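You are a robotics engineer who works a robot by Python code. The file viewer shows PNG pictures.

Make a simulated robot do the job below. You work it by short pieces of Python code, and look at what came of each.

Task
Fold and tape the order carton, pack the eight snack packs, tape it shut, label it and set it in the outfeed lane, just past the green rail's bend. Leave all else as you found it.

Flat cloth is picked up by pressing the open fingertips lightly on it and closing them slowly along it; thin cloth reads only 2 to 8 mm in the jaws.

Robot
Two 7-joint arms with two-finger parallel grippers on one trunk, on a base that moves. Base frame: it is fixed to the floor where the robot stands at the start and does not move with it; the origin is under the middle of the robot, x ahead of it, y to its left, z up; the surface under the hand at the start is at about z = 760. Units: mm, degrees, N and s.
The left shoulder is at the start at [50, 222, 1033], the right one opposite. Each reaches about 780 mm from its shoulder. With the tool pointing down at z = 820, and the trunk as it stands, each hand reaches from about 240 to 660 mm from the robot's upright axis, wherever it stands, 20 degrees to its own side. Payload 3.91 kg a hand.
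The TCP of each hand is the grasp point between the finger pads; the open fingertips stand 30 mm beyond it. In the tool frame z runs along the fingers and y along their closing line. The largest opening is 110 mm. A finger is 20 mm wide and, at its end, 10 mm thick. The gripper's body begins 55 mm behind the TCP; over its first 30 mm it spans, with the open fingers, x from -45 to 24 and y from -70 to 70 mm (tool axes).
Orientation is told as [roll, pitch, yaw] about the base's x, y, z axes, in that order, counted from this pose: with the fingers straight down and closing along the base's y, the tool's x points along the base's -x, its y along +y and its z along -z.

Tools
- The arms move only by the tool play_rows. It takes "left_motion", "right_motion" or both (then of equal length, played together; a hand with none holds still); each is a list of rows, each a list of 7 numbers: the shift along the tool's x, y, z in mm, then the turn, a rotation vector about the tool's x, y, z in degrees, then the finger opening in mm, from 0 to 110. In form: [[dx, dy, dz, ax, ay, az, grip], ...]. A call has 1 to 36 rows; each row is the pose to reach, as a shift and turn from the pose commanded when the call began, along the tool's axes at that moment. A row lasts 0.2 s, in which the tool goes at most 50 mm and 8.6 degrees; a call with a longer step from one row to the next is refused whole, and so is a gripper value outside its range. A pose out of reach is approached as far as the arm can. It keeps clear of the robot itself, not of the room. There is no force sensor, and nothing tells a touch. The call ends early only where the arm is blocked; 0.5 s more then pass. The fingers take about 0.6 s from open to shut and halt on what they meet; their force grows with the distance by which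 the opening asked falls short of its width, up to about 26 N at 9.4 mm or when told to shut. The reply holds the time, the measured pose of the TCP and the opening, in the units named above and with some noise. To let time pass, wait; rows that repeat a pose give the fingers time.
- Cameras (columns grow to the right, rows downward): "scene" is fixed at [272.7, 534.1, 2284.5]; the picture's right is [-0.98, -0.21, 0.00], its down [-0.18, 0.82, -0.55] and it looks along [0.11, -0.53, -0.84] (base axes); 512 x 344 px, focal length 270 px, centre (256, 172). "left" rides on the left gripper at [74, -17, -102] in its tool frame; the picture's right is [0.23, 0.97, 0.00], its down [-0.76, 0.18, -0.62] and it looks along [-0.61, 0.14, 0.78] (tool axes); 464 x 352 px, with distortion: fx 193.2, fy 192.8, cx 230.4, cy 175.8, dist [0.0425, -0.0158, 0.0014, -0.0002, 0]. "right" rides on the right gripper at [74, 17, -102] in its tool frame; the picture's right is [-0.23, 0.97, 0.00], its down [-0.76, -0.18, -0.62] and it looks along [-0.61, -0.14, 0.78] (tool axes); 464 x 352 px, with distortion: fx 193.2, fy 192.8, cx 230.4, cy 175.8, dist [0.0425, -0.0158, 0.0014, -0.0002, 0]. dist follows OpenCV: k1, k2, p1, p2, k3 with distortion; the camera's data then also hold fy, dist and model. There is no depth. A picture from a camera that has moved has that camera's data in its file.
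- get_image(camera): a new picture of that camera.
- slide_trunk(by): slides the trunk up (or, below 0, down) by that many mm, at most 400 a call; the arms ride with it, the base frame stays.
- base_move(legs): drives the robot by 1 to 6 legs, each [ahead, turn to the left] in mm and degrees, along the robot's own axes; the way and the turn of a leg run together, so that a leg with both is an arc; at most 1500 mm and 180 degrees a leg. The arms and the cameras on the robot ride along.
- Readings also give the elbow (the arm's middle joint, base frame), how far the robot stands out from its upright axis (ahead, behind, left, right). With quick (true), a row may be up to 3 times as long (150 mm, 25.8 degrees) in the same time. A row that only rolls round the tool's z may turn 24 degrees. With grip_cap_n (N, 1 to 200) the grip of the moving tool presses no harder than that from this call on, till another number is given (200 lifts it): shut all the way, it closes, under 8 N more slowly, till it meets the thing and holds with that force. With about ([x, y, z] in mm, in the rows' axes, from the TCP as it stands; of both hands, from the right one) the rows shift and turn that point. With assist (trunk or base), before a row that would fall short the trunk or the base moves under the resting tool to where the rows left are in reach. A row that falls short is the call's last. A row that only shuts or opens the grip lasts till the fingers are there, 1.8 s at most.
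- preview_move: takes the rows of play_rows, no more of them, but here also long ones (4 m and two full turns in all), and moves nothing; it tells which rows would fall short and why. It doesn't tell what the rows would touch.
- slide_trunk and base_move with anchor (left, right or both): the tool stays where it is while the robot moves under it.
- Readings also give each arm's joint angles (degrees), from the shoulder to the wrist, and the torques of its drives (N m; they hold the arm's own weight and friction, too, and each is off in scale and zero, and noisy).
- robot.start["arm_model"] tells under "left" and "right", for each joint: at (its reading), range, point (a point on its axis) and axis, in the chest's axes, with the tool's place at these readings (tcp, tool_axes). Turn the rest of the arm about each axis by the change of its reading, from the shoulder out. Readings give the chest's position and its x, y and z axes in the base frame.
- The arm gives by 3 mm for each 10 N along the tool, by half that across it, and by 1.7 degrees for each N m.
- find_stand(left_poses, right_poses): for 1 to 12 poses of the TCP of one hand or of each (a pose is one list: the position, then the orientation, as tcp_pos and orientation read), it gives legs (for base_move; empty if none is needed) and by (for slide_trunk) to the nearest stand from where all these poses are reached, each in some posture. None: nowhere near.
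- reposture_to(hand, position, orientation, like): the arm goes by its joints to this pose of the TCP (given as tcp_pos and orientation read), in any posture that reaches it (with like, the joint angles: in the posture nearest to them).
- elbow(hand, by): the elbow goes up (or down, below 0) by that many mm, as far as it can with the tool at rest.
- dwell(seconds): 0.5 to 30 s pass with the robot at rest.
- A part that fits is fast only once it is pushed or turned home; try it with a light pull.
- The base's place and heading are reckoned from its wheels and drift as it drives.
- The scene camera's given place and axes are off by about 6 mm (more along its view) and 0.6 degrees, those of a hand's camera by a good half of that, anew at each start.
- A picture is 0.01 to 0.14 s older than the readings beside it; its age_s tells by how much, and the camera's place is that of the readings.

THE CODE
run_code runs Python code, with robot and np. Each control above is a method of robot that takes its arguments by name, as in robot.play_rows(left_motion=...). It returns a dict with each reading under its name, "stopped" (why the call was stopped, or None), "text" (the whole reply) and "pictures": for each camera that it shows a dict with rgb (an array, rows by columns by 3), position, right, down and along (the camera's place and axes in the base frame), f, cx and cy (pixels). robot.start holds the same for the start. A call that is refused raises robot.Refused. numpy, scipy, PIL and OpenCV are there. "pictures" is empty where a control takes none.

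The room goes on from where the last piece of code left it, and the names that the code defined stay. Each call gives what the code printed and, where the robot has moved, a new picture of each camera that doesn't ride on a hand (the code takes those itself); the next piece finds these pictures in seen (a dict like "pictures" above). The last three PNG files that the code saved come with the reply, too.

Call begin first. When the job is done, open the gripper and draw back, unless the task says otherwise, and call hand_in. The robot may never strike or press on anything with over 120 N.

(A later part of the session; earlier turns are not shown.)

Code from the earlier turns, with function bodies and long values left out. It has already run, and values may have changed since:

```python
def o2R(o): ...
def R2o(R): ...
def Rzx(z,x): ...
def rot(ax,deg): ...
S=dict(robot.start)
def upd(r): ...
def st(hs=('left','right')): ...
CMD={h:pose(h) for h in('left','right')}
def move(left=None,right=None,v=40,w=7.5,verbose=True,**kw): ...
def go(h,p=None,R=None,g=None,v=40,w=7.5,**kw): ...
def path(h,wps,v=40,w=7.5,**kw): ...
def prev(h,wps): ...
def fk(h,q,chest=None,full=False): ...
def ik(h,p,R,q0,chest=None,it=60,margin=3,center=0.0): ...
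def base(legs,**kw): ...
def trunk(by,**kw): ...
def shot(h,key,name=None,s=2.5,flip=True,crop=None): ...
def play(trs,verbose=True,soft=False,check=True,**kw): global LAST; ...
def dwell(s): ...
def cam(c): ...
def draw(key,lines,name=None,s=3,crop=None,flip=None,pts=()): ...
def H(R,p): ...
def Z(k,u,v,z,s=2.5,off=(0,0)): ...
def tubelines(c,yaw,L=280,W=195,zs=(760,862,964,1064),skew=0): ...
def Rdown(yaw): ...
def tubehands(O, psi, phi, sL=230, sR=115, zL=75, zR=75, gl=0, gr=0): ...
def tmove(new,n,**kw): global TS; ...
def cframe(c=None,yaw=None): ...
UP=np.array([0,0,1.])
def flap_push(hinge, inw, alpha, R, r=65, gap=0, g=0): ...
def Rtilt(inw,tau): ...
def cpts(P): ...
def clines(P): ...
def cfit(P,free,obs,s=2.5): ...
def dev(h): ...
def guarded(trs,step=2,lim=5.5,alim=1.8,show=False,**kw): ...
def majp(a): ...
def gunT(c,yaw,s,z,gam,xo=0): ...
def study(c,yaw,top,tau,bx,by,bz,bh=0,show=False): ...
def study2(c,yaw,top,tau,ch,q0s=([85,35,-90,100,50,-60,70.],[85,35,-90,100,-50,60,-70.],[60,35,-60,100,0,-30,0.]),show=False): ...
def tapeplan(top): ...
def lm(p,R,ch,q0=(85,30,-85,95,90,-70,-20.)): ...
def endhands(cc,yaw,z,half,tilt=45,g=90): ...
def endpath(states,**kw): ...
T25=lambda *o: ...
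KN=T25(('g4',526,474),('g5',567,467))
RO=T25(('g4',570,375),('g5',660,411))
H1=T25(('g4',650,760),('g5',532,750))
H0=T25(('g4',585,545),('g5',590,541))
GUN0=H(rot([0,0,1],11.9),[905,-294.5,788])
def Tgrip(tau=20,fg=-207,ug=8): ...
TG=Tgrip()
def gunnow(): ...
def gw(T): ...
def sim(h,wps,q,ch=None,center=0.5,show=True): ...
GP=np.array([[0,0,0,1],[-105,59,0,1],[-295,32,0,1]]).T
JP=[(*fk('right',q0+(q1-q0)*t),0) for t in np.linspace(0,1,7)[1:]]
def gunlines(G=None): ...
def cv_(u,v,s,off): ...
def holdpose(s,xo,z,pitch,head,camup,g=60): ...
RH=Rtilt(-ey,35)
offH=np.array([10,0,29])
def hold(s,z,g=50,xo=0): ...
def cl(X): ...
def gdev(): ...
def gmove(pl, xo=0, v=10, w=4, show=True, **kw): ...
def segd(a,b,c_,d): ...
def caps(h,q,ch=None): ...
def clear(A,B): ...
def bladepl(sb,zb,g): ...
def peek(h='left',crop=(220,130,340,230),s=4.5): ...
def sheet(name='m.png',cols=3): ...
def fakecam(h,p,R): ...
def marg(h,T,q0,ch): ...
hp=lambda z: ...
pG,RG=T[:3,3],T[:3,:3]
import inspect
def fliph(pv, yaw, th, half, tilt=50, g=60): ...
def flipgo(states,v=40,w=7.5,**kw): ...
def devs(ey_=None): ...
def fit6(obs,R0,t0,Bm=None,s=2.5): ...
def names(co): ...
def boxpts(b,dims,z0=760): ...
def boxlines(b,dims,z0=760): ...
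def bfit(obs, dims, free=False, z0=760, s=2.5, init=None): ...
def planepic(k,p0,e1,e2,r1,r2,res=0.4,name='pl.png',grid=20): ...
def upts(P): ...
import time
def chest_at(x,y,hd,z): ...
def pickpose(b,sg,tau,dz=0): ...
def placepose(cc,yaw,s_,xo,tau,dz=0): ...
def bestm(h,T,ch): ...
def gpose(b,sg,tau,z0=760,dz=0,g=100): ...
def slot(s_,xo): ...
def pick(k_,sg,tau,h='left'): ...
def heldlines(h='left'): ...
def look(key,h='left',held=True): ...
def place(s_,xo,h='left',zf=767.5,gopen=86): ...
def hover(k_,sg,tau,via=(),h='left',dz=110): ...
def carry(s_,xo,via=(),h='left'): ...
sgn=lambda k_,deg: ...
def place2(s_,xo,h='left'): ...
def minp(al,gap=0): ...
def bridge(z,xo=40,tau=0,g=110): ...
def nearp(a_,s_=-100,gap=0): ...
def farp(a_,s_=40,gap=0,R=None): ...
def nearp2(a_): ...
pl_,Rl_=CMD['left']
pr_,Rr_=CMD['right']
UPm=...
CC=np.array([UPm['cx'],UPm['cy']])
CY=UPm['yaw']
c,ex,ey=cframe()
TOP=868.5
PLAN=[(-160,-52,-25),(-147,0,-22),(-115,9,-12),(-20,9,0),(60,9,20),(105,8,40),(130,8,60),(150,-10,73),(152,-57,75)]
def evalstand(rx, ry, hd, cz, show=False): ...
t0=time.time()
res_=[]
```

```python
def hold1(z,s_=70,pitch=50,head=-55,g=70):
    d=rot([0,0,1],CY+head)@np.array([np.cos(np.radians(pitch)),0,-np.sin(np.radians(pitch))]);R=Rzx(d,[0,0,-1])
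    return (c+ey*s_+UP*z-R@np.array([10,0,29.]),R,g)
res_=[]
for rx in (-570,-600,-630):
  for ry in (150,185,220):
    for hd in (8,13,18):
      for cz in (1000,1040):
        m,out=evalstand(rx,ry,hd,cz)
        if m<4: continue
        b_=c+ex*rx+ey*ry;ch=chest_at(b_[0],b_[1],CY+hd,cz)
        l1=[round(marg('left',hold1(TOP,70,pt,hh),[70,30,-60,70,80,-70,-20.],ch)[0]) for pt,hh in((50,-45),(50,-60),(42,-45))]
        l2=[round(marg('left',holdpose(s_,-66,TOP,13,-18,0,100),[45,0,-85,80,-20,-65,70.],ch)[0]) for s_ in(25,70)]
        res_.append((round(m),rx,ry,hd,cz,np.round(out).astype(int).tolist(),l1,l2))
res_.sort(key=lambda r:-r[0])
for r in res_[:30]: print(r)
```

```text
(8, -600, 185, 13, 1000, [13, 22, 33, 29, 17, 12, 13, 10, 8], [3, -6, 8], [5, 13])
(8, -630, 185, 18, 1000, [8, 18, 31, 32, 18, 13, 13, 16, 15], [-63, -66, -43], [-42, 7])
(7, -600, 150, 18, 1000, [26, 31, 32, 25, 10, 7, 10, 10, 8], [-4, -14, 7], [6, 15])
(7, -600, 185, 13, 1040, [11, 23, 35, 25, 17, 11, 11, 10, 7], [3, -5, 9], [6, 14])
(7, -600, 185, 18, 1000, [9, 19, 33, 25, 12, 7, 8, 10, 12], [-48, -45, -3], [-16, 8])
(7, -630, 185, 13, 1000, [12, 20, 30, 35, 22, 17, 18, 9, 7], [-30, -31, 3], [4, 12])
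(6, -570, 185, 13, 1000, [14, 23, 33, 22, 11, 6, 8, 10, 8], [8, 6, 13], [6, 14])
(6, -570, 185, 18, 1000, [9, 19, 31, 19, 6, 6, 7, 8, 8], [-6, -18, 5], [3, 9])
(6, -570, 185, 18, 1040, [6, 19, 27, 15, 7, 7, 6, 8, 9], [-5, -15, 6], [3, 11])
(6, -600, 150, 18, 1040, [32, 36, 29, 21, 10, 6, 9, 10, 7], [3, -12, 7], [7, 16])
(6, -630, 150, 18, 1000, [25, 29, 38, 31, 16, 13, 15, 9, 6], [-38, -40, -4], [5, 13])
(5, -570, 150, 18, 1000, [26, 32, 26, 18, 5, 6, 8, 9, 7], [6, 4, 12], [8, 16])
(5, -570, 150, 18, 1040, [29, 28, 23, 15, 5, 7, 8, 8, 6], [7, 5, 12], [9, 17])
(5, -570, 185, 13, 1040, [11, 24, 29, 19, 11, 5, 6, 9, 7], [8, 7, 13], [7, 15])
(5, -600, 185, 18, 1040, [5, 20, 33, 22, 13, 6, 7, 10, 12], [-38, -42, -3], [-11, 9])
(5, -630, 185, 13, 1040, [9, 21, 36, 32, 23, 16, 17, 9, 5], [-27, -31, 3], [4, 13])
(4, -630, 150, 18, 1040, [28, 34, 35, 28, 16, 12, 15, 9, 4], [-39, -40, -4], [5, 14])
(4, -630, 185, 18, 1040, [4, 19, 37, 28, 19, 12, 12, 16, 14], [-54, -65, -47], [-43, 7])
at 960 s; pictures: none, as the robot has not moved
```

```python
def ikelb(h,T,q0,ch,zt):
    # posture with elbow height nearest zt
    best=None
    for q3 in np.linspace(-120,20,15):
        q=np.array(q0,float);q[2]=q3
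        q,ep,er=ik(h,T[0],T[1],q,ch,center=0.0,it=60)
        if ep<3 and er<1.5:
            e=fk(h,q,ch,True)[2][3]
            if best is None or abs(e[2]-zt)<best[0]: best=(abs(e[2]-zt),q,e)
    return best
for stand in [(-590,180,13,1020),(-600,185,13,1040),(-600,160,17,1040),(-610,185,11,1060)]:
    rx,ry,hd,cz=stand;b_=c+ex*rx+ey*ry;ch=chest_at(b_[0],b_[1],CY+hd,cz);print(stand,b_.round())
    q=np.array([86,80,-66,113,66,-35,-125.]);RQ=[]
    for s_,z,g in PLAN+[(*bladepl(140,-20,24),)]:
        m,q=marg('right',gw(gunT(CC,CY,s_,TOP+z,g)),q,ch);RQ.append(caps('right',q,ch))
        if stand[3]==1020: print('  ',q.round(),round(m),fk('right',q,ch,True)[2][[3,5]].round().tolist())
    for hs in ((25,-66,13,-18),(65,-66,13,-18),(65,-66,8,-18),(40,-66,8,-5)):
        T=holdpose(hs[0],hs[1],TOP,hs[2],hs[3],0,100);o=ikelb('left',T,[45,0,-60,80,-20,-65,70.],ch,830)
        if o: print('  L',hs,o[1].round(),o[2].round(),[int(clear(caps('left',o[1],ch),r_)) for r_ in RQ[3:]])
    m,q=marg('left',hold1(TOP,80,42,-45),[70,30,-60,70,80,-70,-20.],ch);print('  H1',q.round(),round(m),[int(clear(caps('left',q,ch),r_)) for r_ in RQ[:5]])
```

```text
(-590, 180, 13, 1020) [-39. -51.   0.]
   [  77.  105.  -75.   99.   97.  -20. -157.] 15 [[245.0, -482.0, 1038.0], [508.0, -364.0, 1050.0]]
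   [  75.  102.  -61.  101.   87.  -32. -147.] 25 [[254.0, -477.0, 1041.0], [499.0, -341.0, 1109.0]]
   [  72.   96.  -51.  110.   66.  -46. -134.] 34 [[283.0, -462.0, 1037.0], [473.0, -270.0, 1137.0]]
   [  79.   71.  -49.  120.   43.  -78. -126.] 24 [[373.0, -377.0, 1011.0], [420.0, -128.0, 1149.0]]
   [  94.   41.  -70.  113.   28. -101. -129.] 14 [[425.0, -227.0, 1043.0], [359.0, 36.0, 1144.0]]
   [ 102.   18.  -88.   96.   27. -106. -132.] 9 [[404.0, -113.0, 1080.0], [313.0, 160.0, 1105.0]]
   [ 103.   -1. -102.   78.   28. -104. -139.] 11 [[357.0, -27.0, 1081.0], [281.0, 248.0, 1040.0]]
   [  96.  -14. -111.   61.   26. -102. -146.] 9 [[316.0, 22.0, 1044.0], [263.0, 296.0, 969.0]]
   [  88.  -16. -113.   55.   21. -100. -145.] 7 [[306.0, 31.0, 1003.0], [261.0, 301.0, 913.0]]
   [ 100.   21.  -89.  100.   28. -101. -115.] 14 [[411.0, -129.0, 1071.0], [319.0, 144.0, 1089.0]]
  L (25, -66, 13, -18) [ 46. -18. -71.  84. -21. -64.  57.] [115. 182. 833.] [131, 93, 80, 46, 13, -17, 69]
  L (65, -66, 13, -18) [ 48. -10. -71.  92. -17. -65.  57.] [106. 223. 831.] [139, 103, 83, 59, 15, -21, 72]
  L (65, -66, 8, -18) [ 49.  -8. -76.  92. -22. -62.  65.] [105. 234. 833.] [148, 112, 97, 75, 34, -2, 86]
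  L (40, -66, 8, -5) [ 63. -20. -90.  79. -18. -81.  85.] [153. 197. 897.] [138, 99, 75, 55, 31, 1, 75]
  H1 [ 78. -10. -69.  61.  61. -56.   9.] 13 [266, 259, 204, 98, -10]
(-600, 185, 13, 1040) [-50. -50.   0.]
  L (25, -66, 13, -18) [ 42. -20. -69.  80. -24. -58.  56.] [ 96. 169. 843.] [131, 97, 79, 52, 17, -13, 67]
  L (65, -66, 13, -18) [ 42. -13. -68.  88. -21. -59.  54.] [ 83. 202. 832.] [139, 103, 83, 59, 18, -21, 70]
  L (65, -66, 8, -18) [ 43. -11. -71.  88. -27. -56.  62.] [ 81. 213. 833.] [148, 112, 98, 75, 36, -2, 85]
  H1 [ 76. -12. -70.  56.  60. -53.   6.] 11 [266, 259, 204, 98, -10]
(-600, 160, 17, 1040) [-41. -74.   0.]
  L (25, -66, 13, -18) [ 40. -20. -68.  81. -23. -56.  51.] [ 83. 150. 835.] [131, 84, 69, 46, 10, -20, 65]
  L (65, -66, 13, -18) [ 42. -12. -68.  89. -18. -57.  52.] [ 73. 191. 833.] [139, 99, 77, 53, 12, -26, 69]
  L (65, -66, 8, -18) [ 43. -10. -72.  89. -25. -54.  60.] [ 70. 202. 833.] [148, 108, 86, 69, 31, -7, 81]
  L (40, -66, 8, -5) [ 59. -20. -90.  77. -21. -74.  84.] [126. 182. 901.] [138, 90, 76, 56, 31, 0, 76]
  H1 [ 76. -14. -69.  53.  64. -53.   1.] 9 [266, 259, 204, 98, -9]
(-610, 185, 11, 1060) [-59. -54.   0.]
  L (25, -66, 13, -18) [ 37. -20. -64.  78. -29. -54.  53.] [ 79. 152. 847.] [131, 109, 83, 58, 21, -20, 52]
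  L (65, -66, 13, -18) [ 33. -15. -59.  86. -27. -53.  45.] [ 57. 167. 827.] [139, 103, 86, 58, 14, -33, 58]
  L (65, -66, 8, -18) [ 36. -11. -65.  85. -32. -51.  58.] [ 61. 190. 832.] [148, 112, 102, 76, 33, -15, 72]
  L (40, -66, 8, -5) [ 54. -20. -85.  71. -28. -73.  83.] [122. 176. 899.] [138, 115, 96, 72, 39, -8, 65]
  H1 [ 74. -11. -70.  54.  60. -51.   5.] 12 [266, 259, 204, 98, -10]
at 960 s; pictures: none, as the robot has not moved
```

```python
rx,ry,hd,cz=-590,180,13,1020;b_=c+ex*rx+ey*ry;ch=chest_at(b_[0],b_[1],CY+hd,cz)
q=np.array([86,80,-66,113,66,-35,-125.]);RQ=[]
for s_,z,g in PLAN+[(*bladepl(140,-20,24),)]:
    m,q=marg('right',gw(gunT(CC,CY,s_,TOP+z,g)),q,ch);RQ.append(caps('right',q,ch))
for hs in ((65,-66,4,-18),(55,-66,4,-10),(80,-66,4,-10),(65,-66,4,-28)):
    T=holdpose(hs[0],hs[1],TOP,hs[2],hs[3],0,100);o=ikelb('left',T,[45,0,-60,80,-20,-65,70.],ch,820)
    if o: print('  L',hs,o[1].round(),o[2].round(),[int(clear(caps('left',o[1],ch),r_)) for r_ in RQ[3:]])
move(left=[((470,260,1060),o2R([0,-25,-55]),100)],right=[((640,-300,1000),o2R([0,-5,10]),110)])
shot('right','g4');draw('g4',gunlines(GUN0),'g4.png',2.5)
go('right',[620,-360,930],o2R([0,-25,35]),110)
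shot('right','g5');draw('g5',gunlines(GUN0),'g5.png',2.5);
print('first time: knob',KN,'roller',RO,'handle',H1,H0)
```

```text
L (65, -66, 4, -18) [ 45.  -8. -75.  92. -30. -58.  66.] [ 94. 227. 819.] [156, 120, 104, 88, 49, 12, 94]
  L (55, -66, 4, -10) [ 45. -15. -76.  85. -36. -67.  69.] [105. 192. 823.] [149, 113, 101, 78, 44, 14, 92]
  L (80, -66, 4, -10) [ 44. -11. -75.  90. -35. -67.  68.] [ 96. 213. 817.] [154, 122, 104, 87, 47, 12, 94]
  L (65, -66, 4, -28) [ 47.  -3. -73.  95. -21. -47.  62.] [ 86. 258. 823.] [162, 115, 105, 82, 43, 4, 91]
left at [ 470.1  258.6 1060.5] o [  0.1 -24.7 -55.2] w 99.5 err [ 0.1 -1.4  0.5] 0.4deg q [ 92  75 -69 122 106 -85  -7]
right at [ 639.3 -300.1  998.9] o [ 0.1 -5.1 10. ] w 108.1 err [-0.7 -0.1 -1.1] 0.1deg q [ 95  47 -85  74  89 -94  18]
right at [ 618.3 -358.1  930.3] o [ -0.3 -25.6  34.9] w 108.1 err [-1.7  1.9  0.3] 0.7deg q [ 80  68 -80  88  93 -65 -17]
first time: knob [ 787.8 -258.7  817.9] roller [ 904.2 -294.9  814.7] handle [ 612.2 -323.7  802.2] [ 734.5 -297.9  802.2]
at 964 s; pictures: scene, g4.png, g5.png
```

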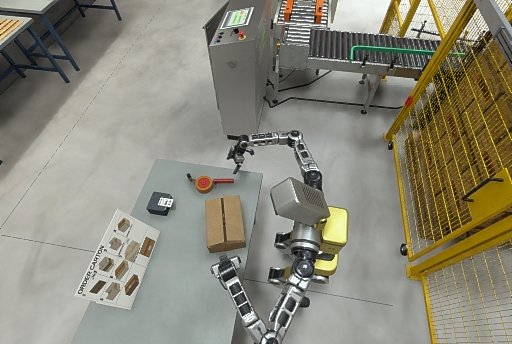

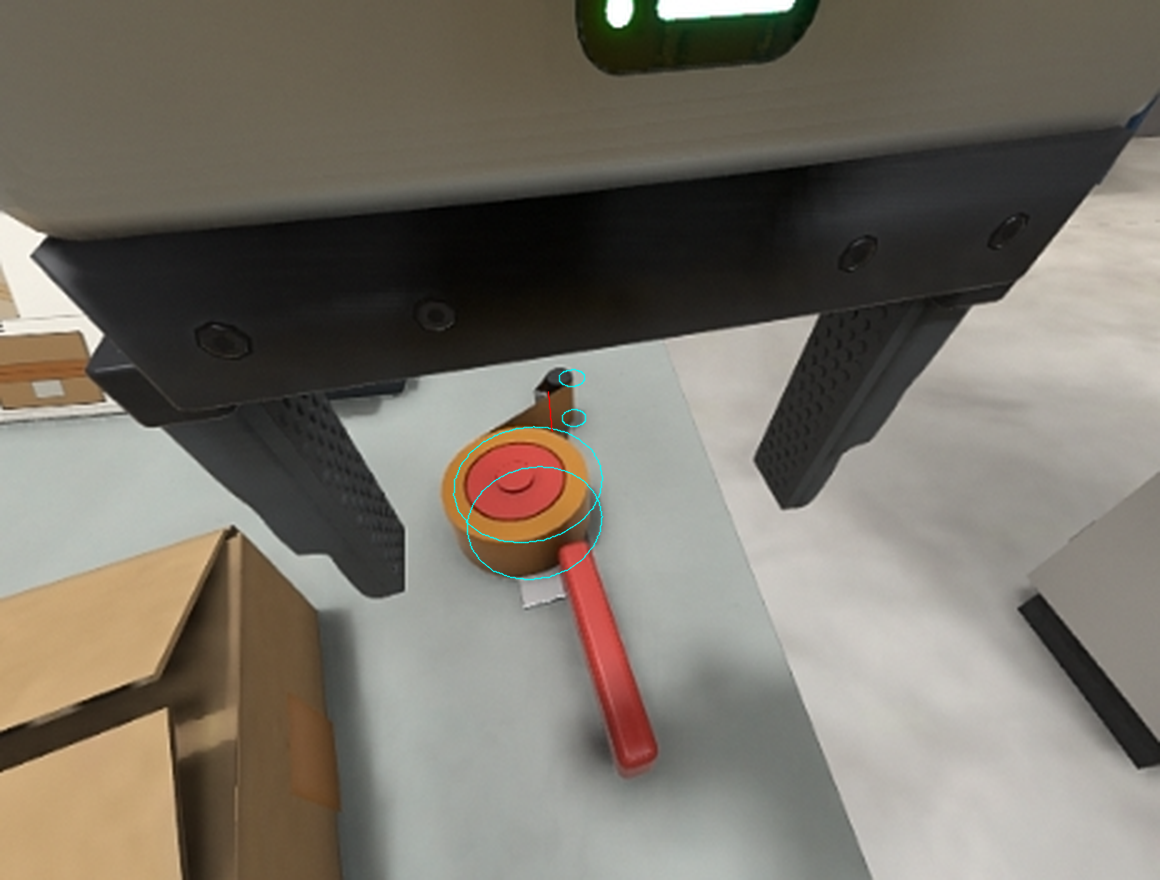

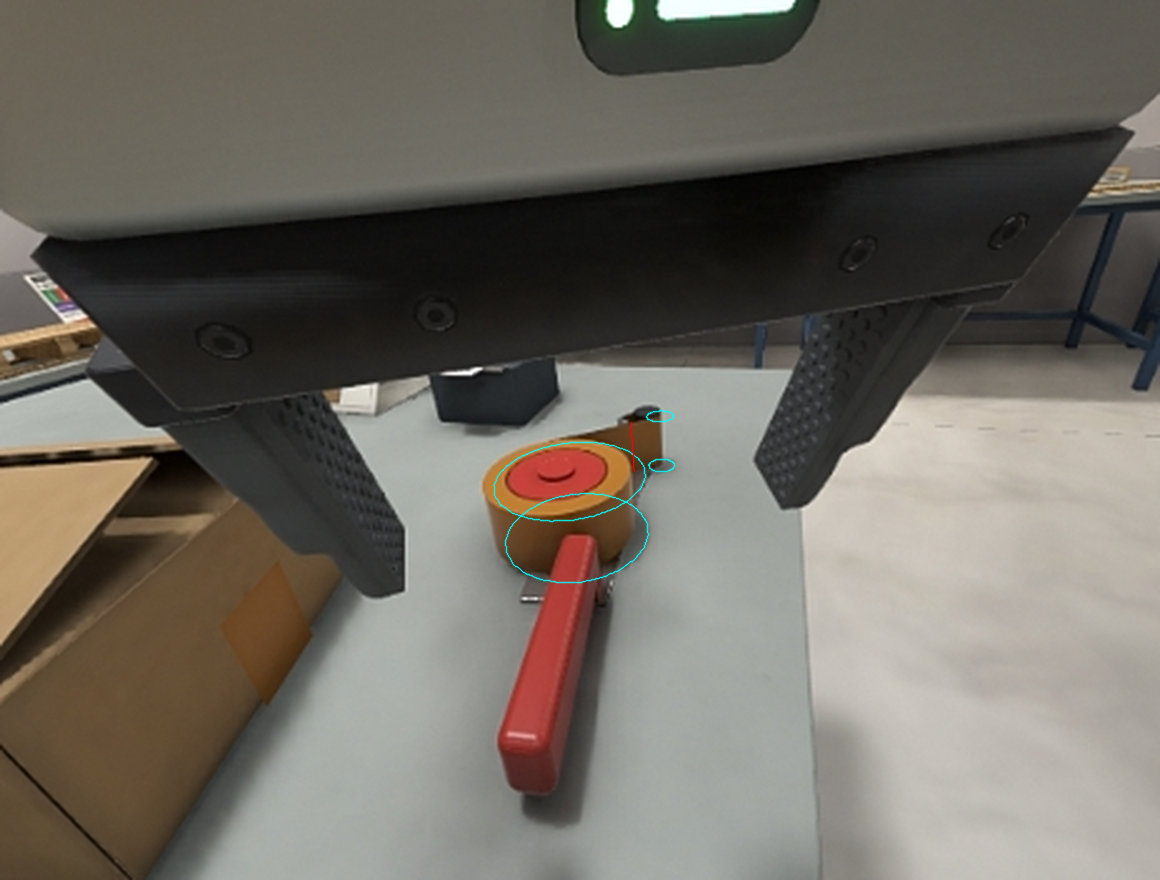

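```python
new=np.array([T25(('g4',515,478),('g5',556,469)),T25(('g4',558,376),('g5',646,411)),T25(('g4',637,759),('g5',523,746)),T25(('g4',573,547),('g5',579,538))])
oldp=np.array([KN,RO,H1,H0])
A_=oldp[:,:2]-oldp[:,:2].mean(0);B_=new[:,:2]-new[:,:2].mean(0);ang=np.degrees(np.arctan2((A_[:,0]*B_[:,1]-A_[:,1]*B_[:,0]).sum(),(A_*B_).sum()))
Q=rot([0,0,1],ang);tq=np.r_[new[:,:2].mean(0),0]-Q@np.r_[oldp[:,:2].mean(0),0]
GUN1=H(Q,tq)@GUN0;print(ang,GUN1[:3,3],(oldp@Q.T+tq-new).round(1))
Tg=GUN1@TG;pG,RG=Tg[:3,3],Tg[:3,:3]
path('right',[(pG-RG[:,2]*110,RG,55),(pG-RG[:,2]*40,RG,55)],v=30)
shot('right','g6',s=2);draw('g6',gunlines(GUN1),'g6.png',2)
go('right',pG,RG,55,v=12)
play({'right':[(pG,RG,g) for g in(40,28,18,0,0,0)]})
shot('right','g7');draw('g7',gunlines(),'g7.png',2.5)
go('right',pG+[0,0,50],v=10)
shot('right','g8');draw('g8',gunlines(),'g8.png',2.5);
```

```text
[ 786.6 -249.6  819. ] [0.6, 0.6]
[ 902.7 -282.6  817.5] [0.2, 0.2]
[ 614.9 -316.1  800.9] [0.6, 0.6]
[ 734.9 -288.8  804.9] [0.2, 0.2]
0.9979757325810062 [ 905.1 -282.5  788. ] [[ 0.7  0.9 -1.1]
 [ 1.5 -0.2 -2.8]
 [-2.1 -0.7  1.3]
 [-0.2 -0.  -2.8]]
right at [ 683.2 -300.2  833.4] o [  0.2 -20.1  13. ] w 54.7 err [ 0.4  0.4 -0.2] 0.3deg q [ 77  47 -90  71  80 -58  14]
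right at [ 697.1 -297.2  795.5] o [  0.2 -20.1  13. ] w 54.7 err [ 0.9  0.4 -0.5] 0.3deg q [ 73  42 -89  63  80 -55  10]
right at [ 697.1 -296.7  795.8] o [  0.  -20.1  12.8] w 21.9 err [ 0.9  0.9 -0.2] 0.1deg q [ 73  42 -90  63  80 -55  11]
right at [ 695.8 -297.3  845.7] o [ -0.1 -20.1  12.9] w 21.9 err [-0.4  0.3 -0.3] 0.1deg q [ 77  45 -88  68  80 -61  13]
at 970 s; pictures: scene, g6.png, g7.png, g8.png
```

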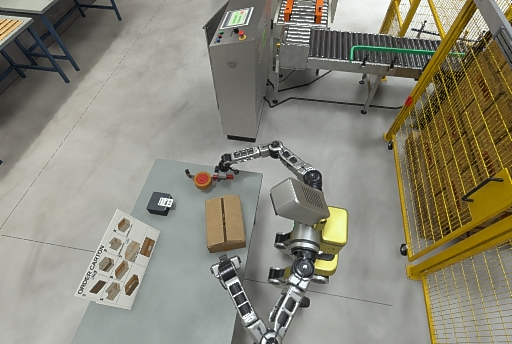

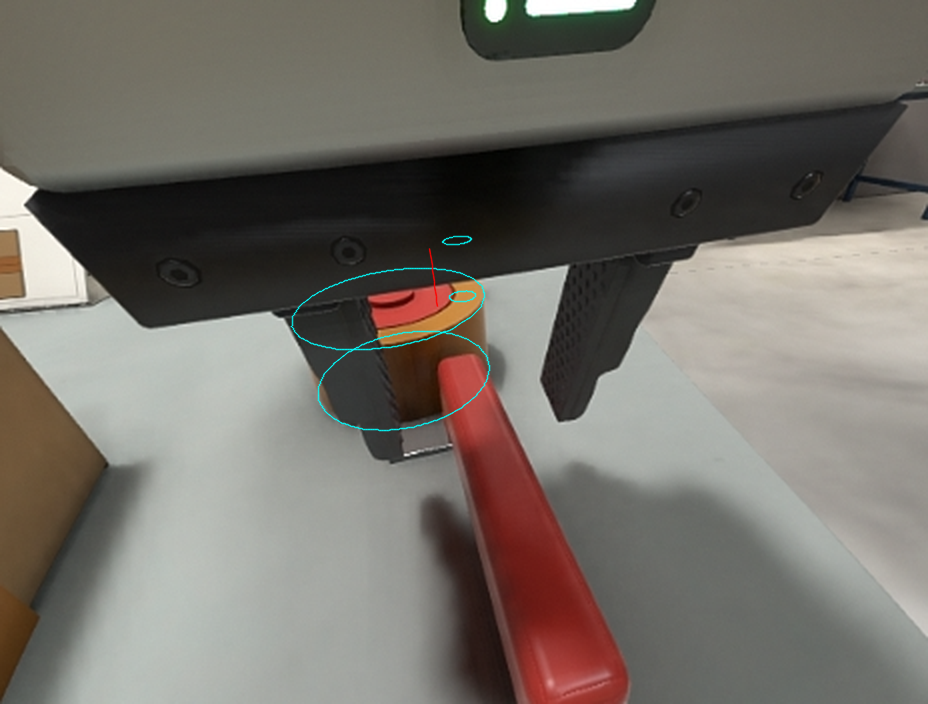

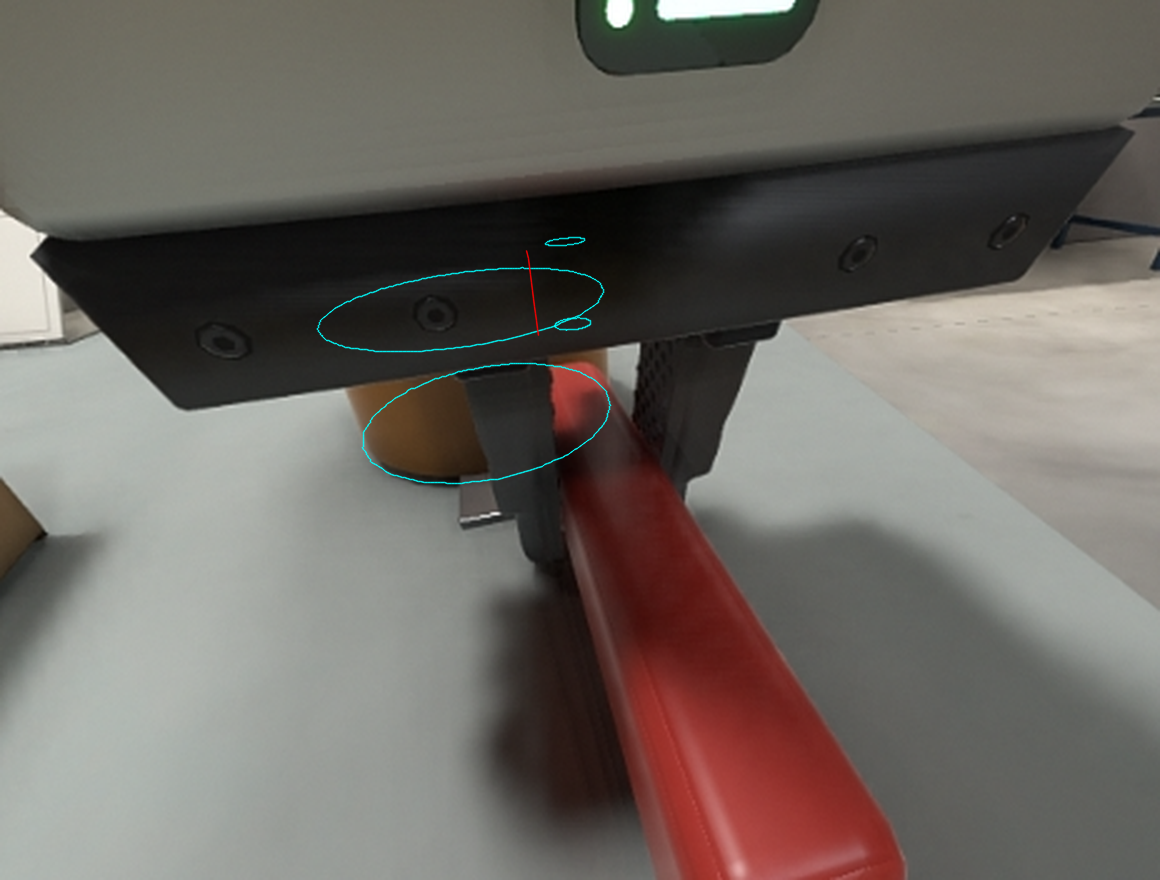

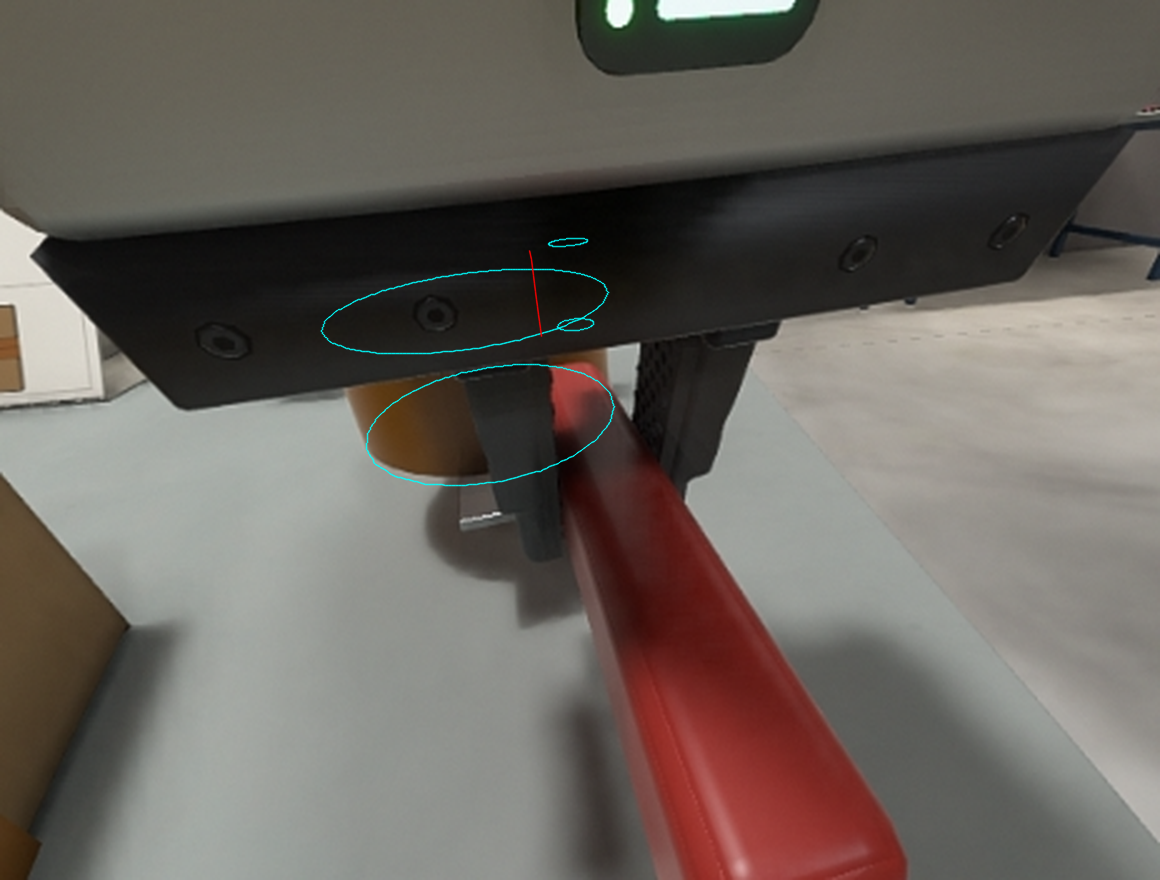

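```python
path('right',[(pG+[-20,0,150],None,0),([580,-360,1090],None,0)],v=30)
x_,y_,h_=S['robot x, y, heading'];tb=c+ex*-590+ey*180;dv=np.array([x_,y_])-tb[:2];a1=np.degrees(np.arctan2(dv[1],dv[0]))
base([[0,a1-h_],[-np.linalg.norm(dv),0],[0,CY+13-a1]])
trunk(1025-S['chest position'][2]);st()
q0=np.array(S['right_joint angles']);Td=gunT(CC,CY,-200,TOP+85,-10);q1=ik('right',*gw(Td)[:2],[86,80,-66,113,66,-35,-125],center=0.5)[0];print(q1)
JP2=[(*fk('right',q0+(q1-q0)*t),0) for t in np.linspace(0,1,8)[1:]];JPstart=(CMD['right'][0].copy(),CMD['right'][1].copy(),0)
for p,R,_ in JP2: G=(H(R,p)@np.linalg.inv(TG)@GP)[:3].T;print(p.round(),'roller',G[0].round(),'roll',G[1].round(),'tail',G[2].round())
plan=[gw(gunT(CC,CY,s_,TOP+z,g)) for s_,z,g in PLAN]
prev('right',JP2+[gw(gunT(CC,CY,-200,TOP,-20))]+plan)
```

```text
right at [ 579.9 -360.5 1088.2] o [ -0.1 -20.   13. ] w 21.9 err [-0.1 -0.5 -1.8] 0.1deg q [101  68 -77  94  91 -94  14]
base [-39.5, -51.8, 33.4] None [-39.3, -50.8, 1124.2]
trunk [-39.7, -51.3, 1024.5] None [-267.0, 216.0]
left [143.8, 367.2, 962.3] [0.0, -24.7, -22.3] w 99.5 q [92.4, 75.1, -69.4, 121.6, 105.9, -84.5, -6.6]
right [569.1, -94.5, 989.9] [0.0, -20.1, 45.9] w 21.9 q [100.6, 68.1, -76.4, 94.3, 90.8, -93.5, 14.2]
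[  93.8   90.1  -55.4   90.4   79.5  -58.8 -160.4]
[ 588. -109. 1006.] roller [ 703.   65. 1023.] roll [ 607.   -5. 1003.] tail [ 553. -189.  989.]
[ 607. -126. 1025.] roller [ 658.   75. 1049.] roll [ 595.  -22. 1016.] tail [ 602. -213. 1010.]
[ 624. -148. 1047.] roller [ 614.   61. 1052.] roll [ 589.  -52. 1019.] tail [ 646. -233. 1044.]
[ 639. -173. 1070.] roller [ 584.   25. 1031.] roll [ 595.  -94. 1016.] tail [ 679. -250. 1090.]
[ 651. -202. 1096.] roller [579. -32. 997.] roll [ 613. -146. 1015.] tail [ 694. -263. 1143.]
[ 659. -234. 1123.] roller [ 602. -108.  965.] roll [ 641. -207. 1022.] tail [ 692. -273. 1195.]
[ 663. -268. 1152.] roller [ 647. -202.  953.] roll [ 673. -274. 1047.] tail [ 676. -280. 1238.]
right hand would fall short: row 16, 17 (row 16: the arm would meet the robot's body; short by 29.0 mm and 5.0 degrees; another posture of the arm reaches the last pose; with assist the robot looks for a place from which the rows are in reach)
at 978 s; pictures: scene
```

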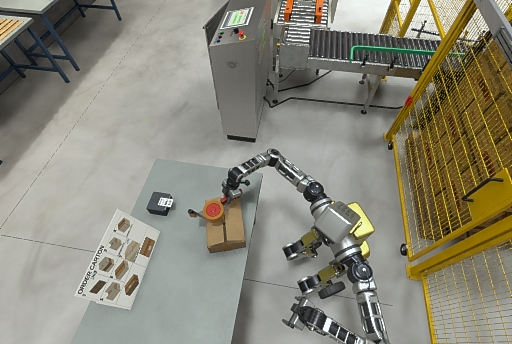

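```python
move(left=[((60,430,960),o2R([0,-25,0]),99)],verbose=False)
path('right',JP2,v=30,w=6)
def pv_(extra_):
    prev('right',[gw(gunT(CC,CY,s_,TOP+z,g)) for s_,z,g in [(-20,40,0),(60,9,20),(105,8,40),(130,8,60)]+extra_])
pv_([(150,-10,73),(152,-57,75)]);pv_([(150,-10,68),(152,-57,68)])
ps=[[float(x) for x in list(p)+list(R2o(R))] for p,R,_ in plan]
print(robot.find_stand(right_poses=ps)['text'])
```

```text
right at [ 662.4 -267.4 1151.8] o [-27.   67.4 175. ] w 21.9 err [-0.4  0.6 -0. ] 0.4deg q [  99   90  -61   91   80  -59 -160]
every row is in reach
every row is in reach
legs: [[0.0, 45.0], [106.1, 0.0], [0.0, -45.0]]
by: 0.0
at 986 s; pictures: scene
```

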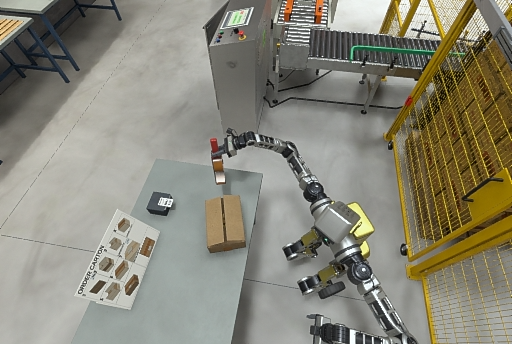

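```python
path('left',[((300,300,970),o2R([0,-35,-30]),100),((420,190,970),o2R([0,-42,-45]),100)])
shot('left','h0');draw('h0',clines(UPm)+gunlines(),'h0.png',2.5)
path('left',[((370,60,960),o2R([0,-50,-25]),100),((385,-30,950),o2R([0,-52,-15]),100)])
shot('left','h1');draw('h1',clines(UPm)+gunlines(),'h1.png',2.5);
```

```text
left at [418.6 189.2 969.1] o [  0.  -41.9 -44.9] w 99.5 err [-1.4 -0.8 -0.9] 0.1deg q [ 88  19 -70  81  97 -68 -18]
left at [384.6 -30.3 947.8] o [  0.4 -51.9 -15.1] w 99.5 err [-0.4 -0.3 -2.2] 0.3deg q [ 92  -6 -83 104  47 -72  67]
at 991 s; pictures: scene, h0.png, h1.png
```

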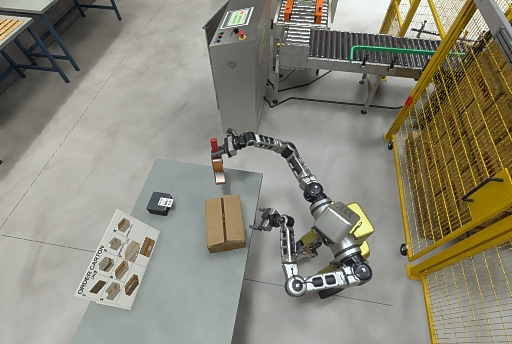

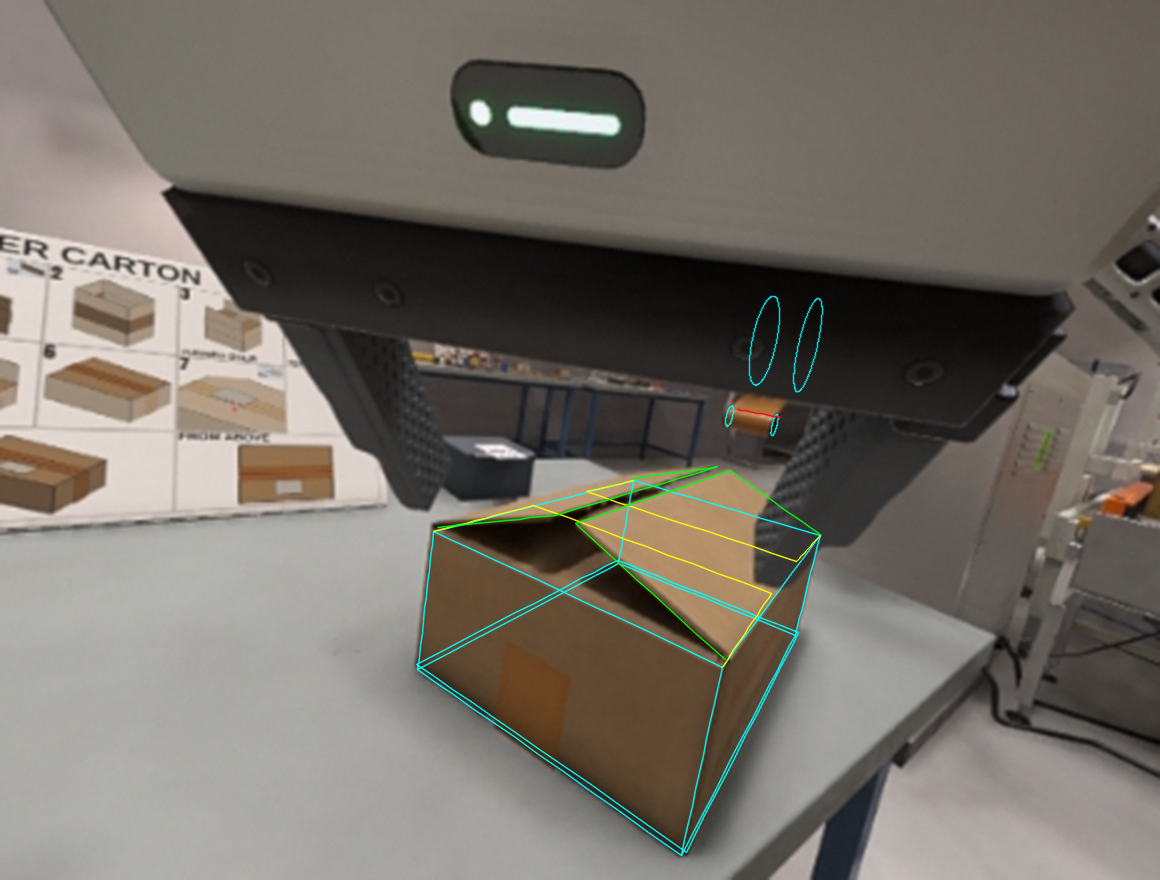

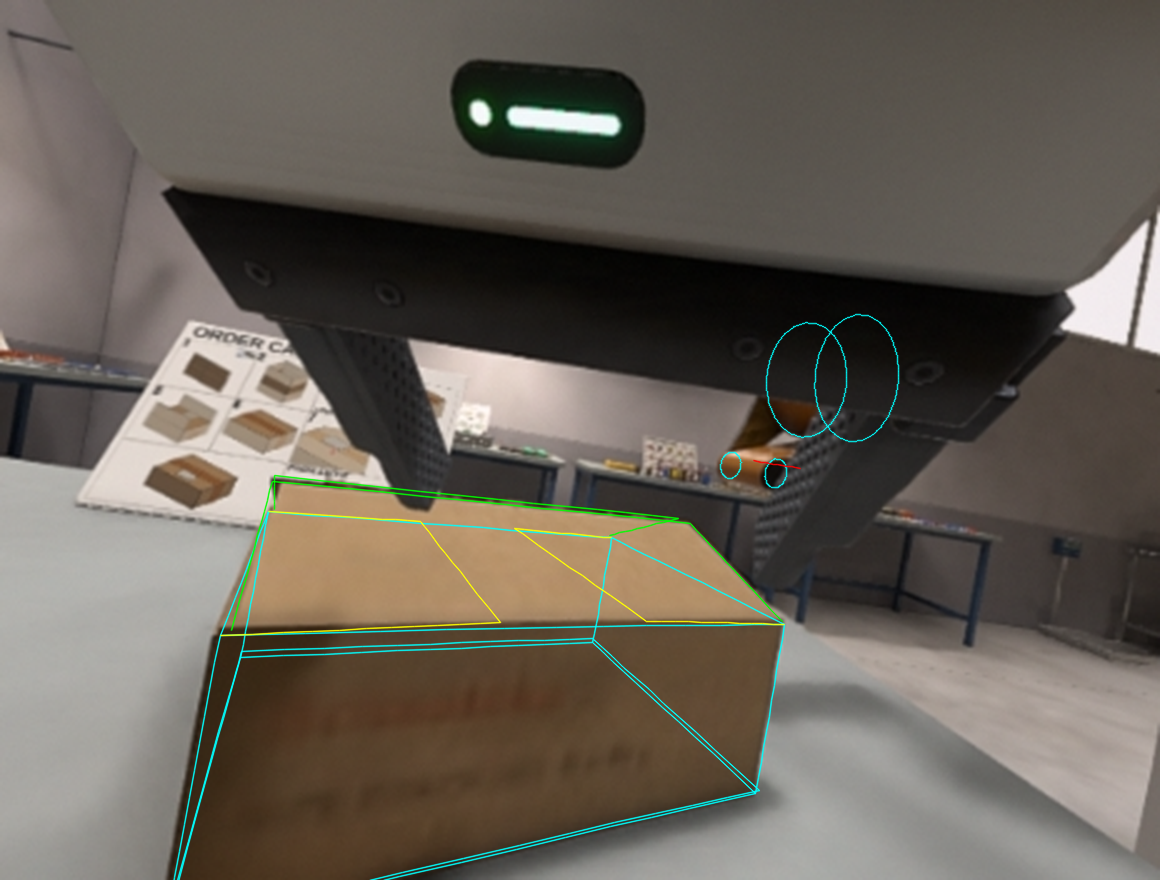

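```python
hp=lambda z,s_=65:holdpose(s_,-66,z,5,-15,0,100)
path('left',[(hp(TOP+45)[0]-ex*30,hp(TOP+45)[1],100),hp(TOP+26)],v=30)
print(S['left_elbow']);r=upd(robot.elbow(hand='left',by=float(845-S['left_elbow'][2])));print(S['left_elbow'],r['stopped']);st(['left'])
END=[(146,2,69),(150,-10,73),(152,-31,75),(152,-57,75)]
prev('right',[gw(gunT(CC,CY,s_,TOP+z,g)) for s_,z,g in [(-20,40,0),(60,9,20),(105,8,40),(130,8,60)]+END])
```

```text
left at [461.6  20.  904.9] o [  0.6 -85.    4.6] w 99.5 err [-2.2 -0.6 -2.2] 0.2deg q [  80  -10 -101   92   -8  -74   98]
[152.3, 261.8, 973.4]
[105.3, 224.8, 838.6] None
left [462.1, 20.4, 905.1] [1.6, -84.7, 3.6] w 99.5 q [49.0, -10.6, -74.9, 91.6, -26.6, -64.7, 65.6]
every row is in reach
at 995 s; pictures: scene
```

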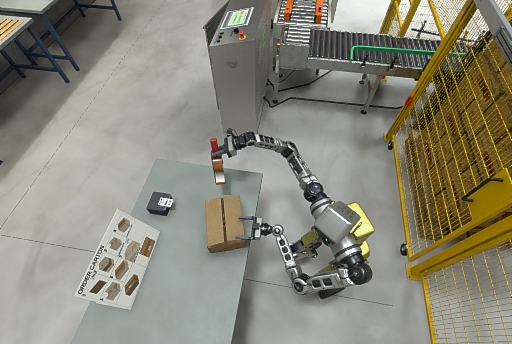

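```python
h1=lambda z:hold1(z,80,42,-45,70)
path('left',[(hp(TOP+70)[0]-ex*20,hp(TOP+70)[1],90),h1(TOP+75),h1(TOP+45)],v=30)
print(S['left_elbow'])
guarded({'left':[h1(TOP+z) for z in(36,28,20,14,9,5,2,0,-2,-4)]},lim=8,alim=2,show=True)
gmove([(-200,TOP-5,-20),(-178,TOP-53,-25)],v=25,xo=0)
shot('left','h1');draw('h1',gunlines()+[[c+ey*-141+UP*TOP,c+ey*141+UP*TOP]],'h1.png',2.5);
```

```text
left at [535.2  67.1 939.6] o [  0.2 -48.3 -24.7] w 69.8 err [-0.6  0.6 -0.7] 0.3deg q [ 75 -15 -55  59  52 -65   4]
[160.4, 239.4, 964.4]
0 {'left': ([0.5, -0.2, 1.0], [-0.1, 0.1, -0.0])}
2 {'left': ([-0.7, -1.4, -0.2], [-0.1, 0.1, -0.0])}
4 {'left': ([-1.6, -1.9, 3.1], [-0.3, -0.3, -0.1])}
6 {'left': ([-2.0, -0.9, 2.6], [-0.2, -0.2, -0.1])}
8 {'left': ([-2.6, -1.3, 4.3], [-0.3, -0.4, -0.3])}
done {'left': ([-2.6, -1.3, 4.3], [-0.3, -0.4, -0.3])}
roller [-178.5   -2.3  814. ] cmd [-178.    -0.   815.5] rot(ex,ey,z) [-0.4  0.3 -0.1] w 21.9
at 1003 s; pictures: scene, h1.png
```

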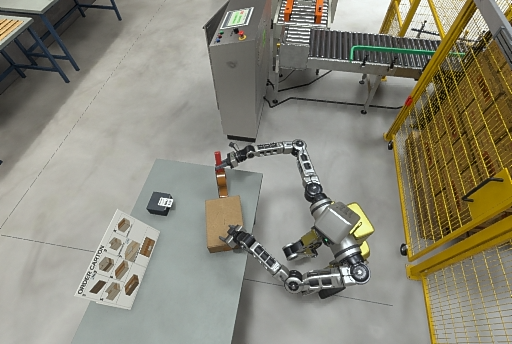

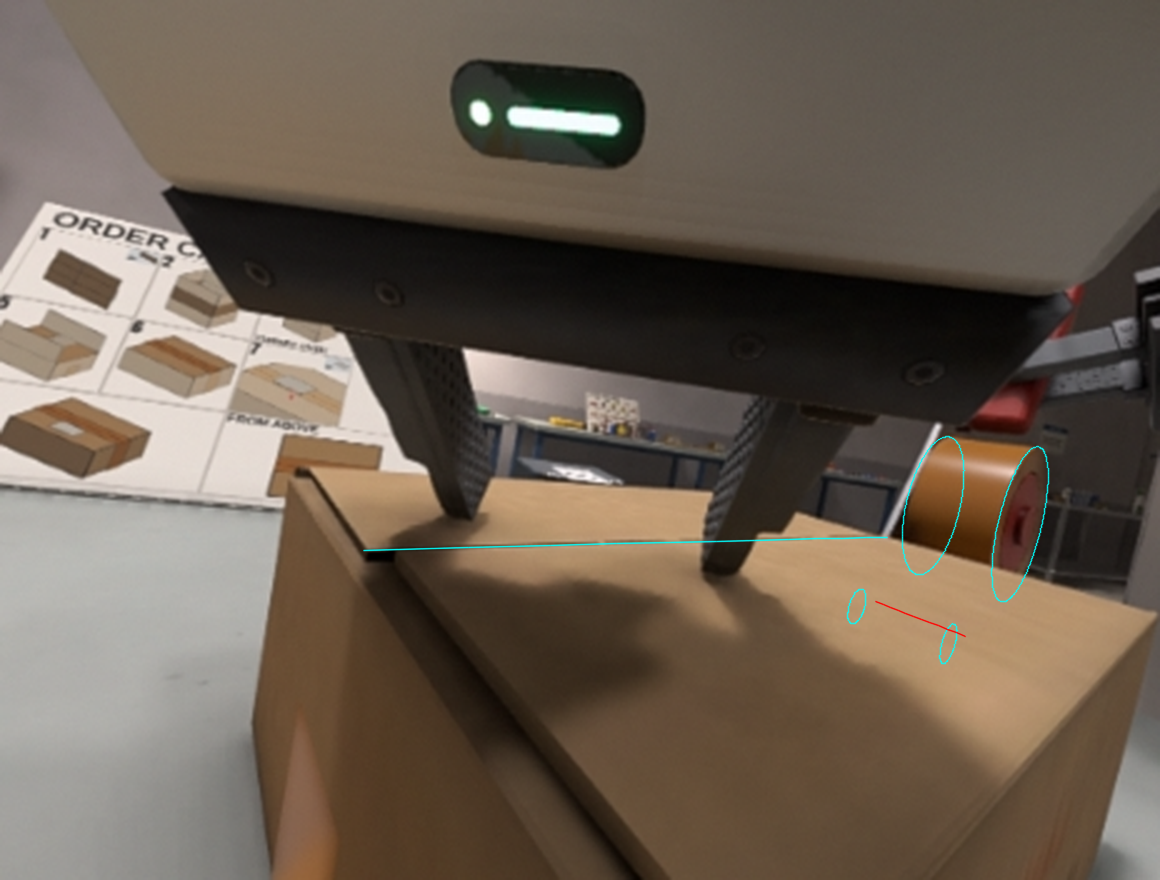

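```python
guarded({'left':[h1(TOP-6)]},lim=9,alim=2)
for s_ in(-166,-160,-156,-153,-150,-147): gmove([(s_,TOP-53,-25)],xo=2)
dwell(0.5);print(gdev(),dev('left'))
```

```text
done {'left': ([-2.4, -1.7, 7.7], [-0.4, -0.7, -0.3])}
roller [-164.8    1.   816.4] cmd [-166.     2.   815.5] rot(ex,ey,z) [-0.   0.3 -0.2] w 21.9
roller [-158.6    0.6  816.5] cmd [-160.     2.   815.5] rot(ex,ey,z) [ 0.1  0.4 -0.2] w 21.9
roller [-157.9   -0.4  813.8] cmd [-156.     2.   815.5] rot(ex,ey,z) [-0.6  0.2  0.1] w 21.9
roller [-157.5    0.9  812.8] cmd [-153.     2.   815.5] rot(ex,ey,z) [-1.1 -0.1 -0.2] w 21.9
roller [-156.     1.3  813.4] cmd [-150.     2.   815.5] rot(ex,ey,z) [-1.3 -0.  -0.2] w 21.9
roller [-152.4    1.1  812.1] cmd [-147.     2.   815.5] rot(ex,ey,z) [-1.3 -0.  -0.2] w 22.2
roller [-152.7    1.5  811.9] cmd [-147.     2.   815.5] rot(ex,ey,z) [-1.5 -0.2 -0.2] w 22.2 (array([-2.5, -0.9,  7.7]), array([-0.4, -0.6, -0.2]))
at 1008 s; pictures: scene
```

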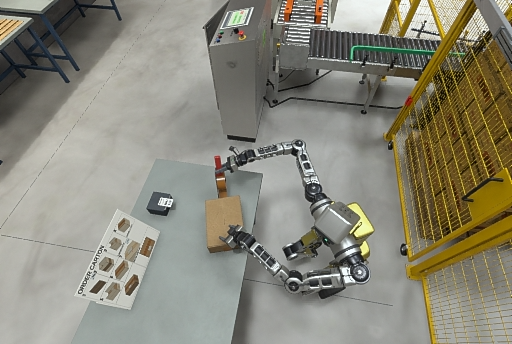

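```python
T_=TOP
gmove([(-148,T_-30,-25)],v=6,xo=2)
gmove([(-148,T_-7.5,-23)],v=6,xo=2)
gmove([(-148,T_+0.5,-22),(-145,T_+6.5,-20)],v=4,xo=2)
gmove([(-139,T_+9.5,-18)],v=4,xo=2)
gmove([(-115,T_+9.5,-12)],v=6,xo=2)
gmove([(-70,T_+9,-5)],v=8,xo=3)
gmove([(-30,T_+9,0)],v=8,xo=3)
gmove([(-5,T_+9,3)],v=8,xo=3)
print(dev('left'));shot('left','h1');shot('scene','sc',s=9,crop=(180,165,270,265))
```

```text
roller [-153.6   -0.3  835.8] cmd [-148.     2.   838.5] rot(ex,ey,z) [-1.1  0.1 -0.3] w 22.2
roller [-154.6    0.2  859.1] cmd [-148.    2.  861.] rot(ex,ey,z) [-1.1 -0.  -0.1] w 22.2
roller [-148.6    1.3  873.7] cmd [-145.    2.  875.] rot(ex,ey,z) [-0.9 -0.2 -0. ] w 22.2
roller [-147.1    1.1  876.6] cmd [-139.    2.  878.] rot(ex,ey,z) [-1.3 -0.2 -0.5] w 22.3
roller [-124.2    3.5  879.8] cmd [-115.    2.  878.] rot(ex,ey,z) [-1.7 -0.9 -0.5] w 25.2
roller [-83.6   4.6 878.9] cmd [-70.    3.  877.5] rot(ex,ey,z) [-2.4 -0.8 -0.3] w 30.7
roller [-26.5   2.5 880.4] cmd [-30.    3.  877.5] rot(ex,ey,z) [ 0.7 -0.3 -0. ] w 22.0
roller [ -3.9   4.2 881.5] cmd [ -5.    3.  877.5] rot(ex,ey,z) [ 0.  -0.6 -0.4] w 22.0
(array([-2.8, -1.3,  7.6]), array([-0.4, -0.8, -0.2]))
at 1018 s; pictures: scene, h1.png, sc.png
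```

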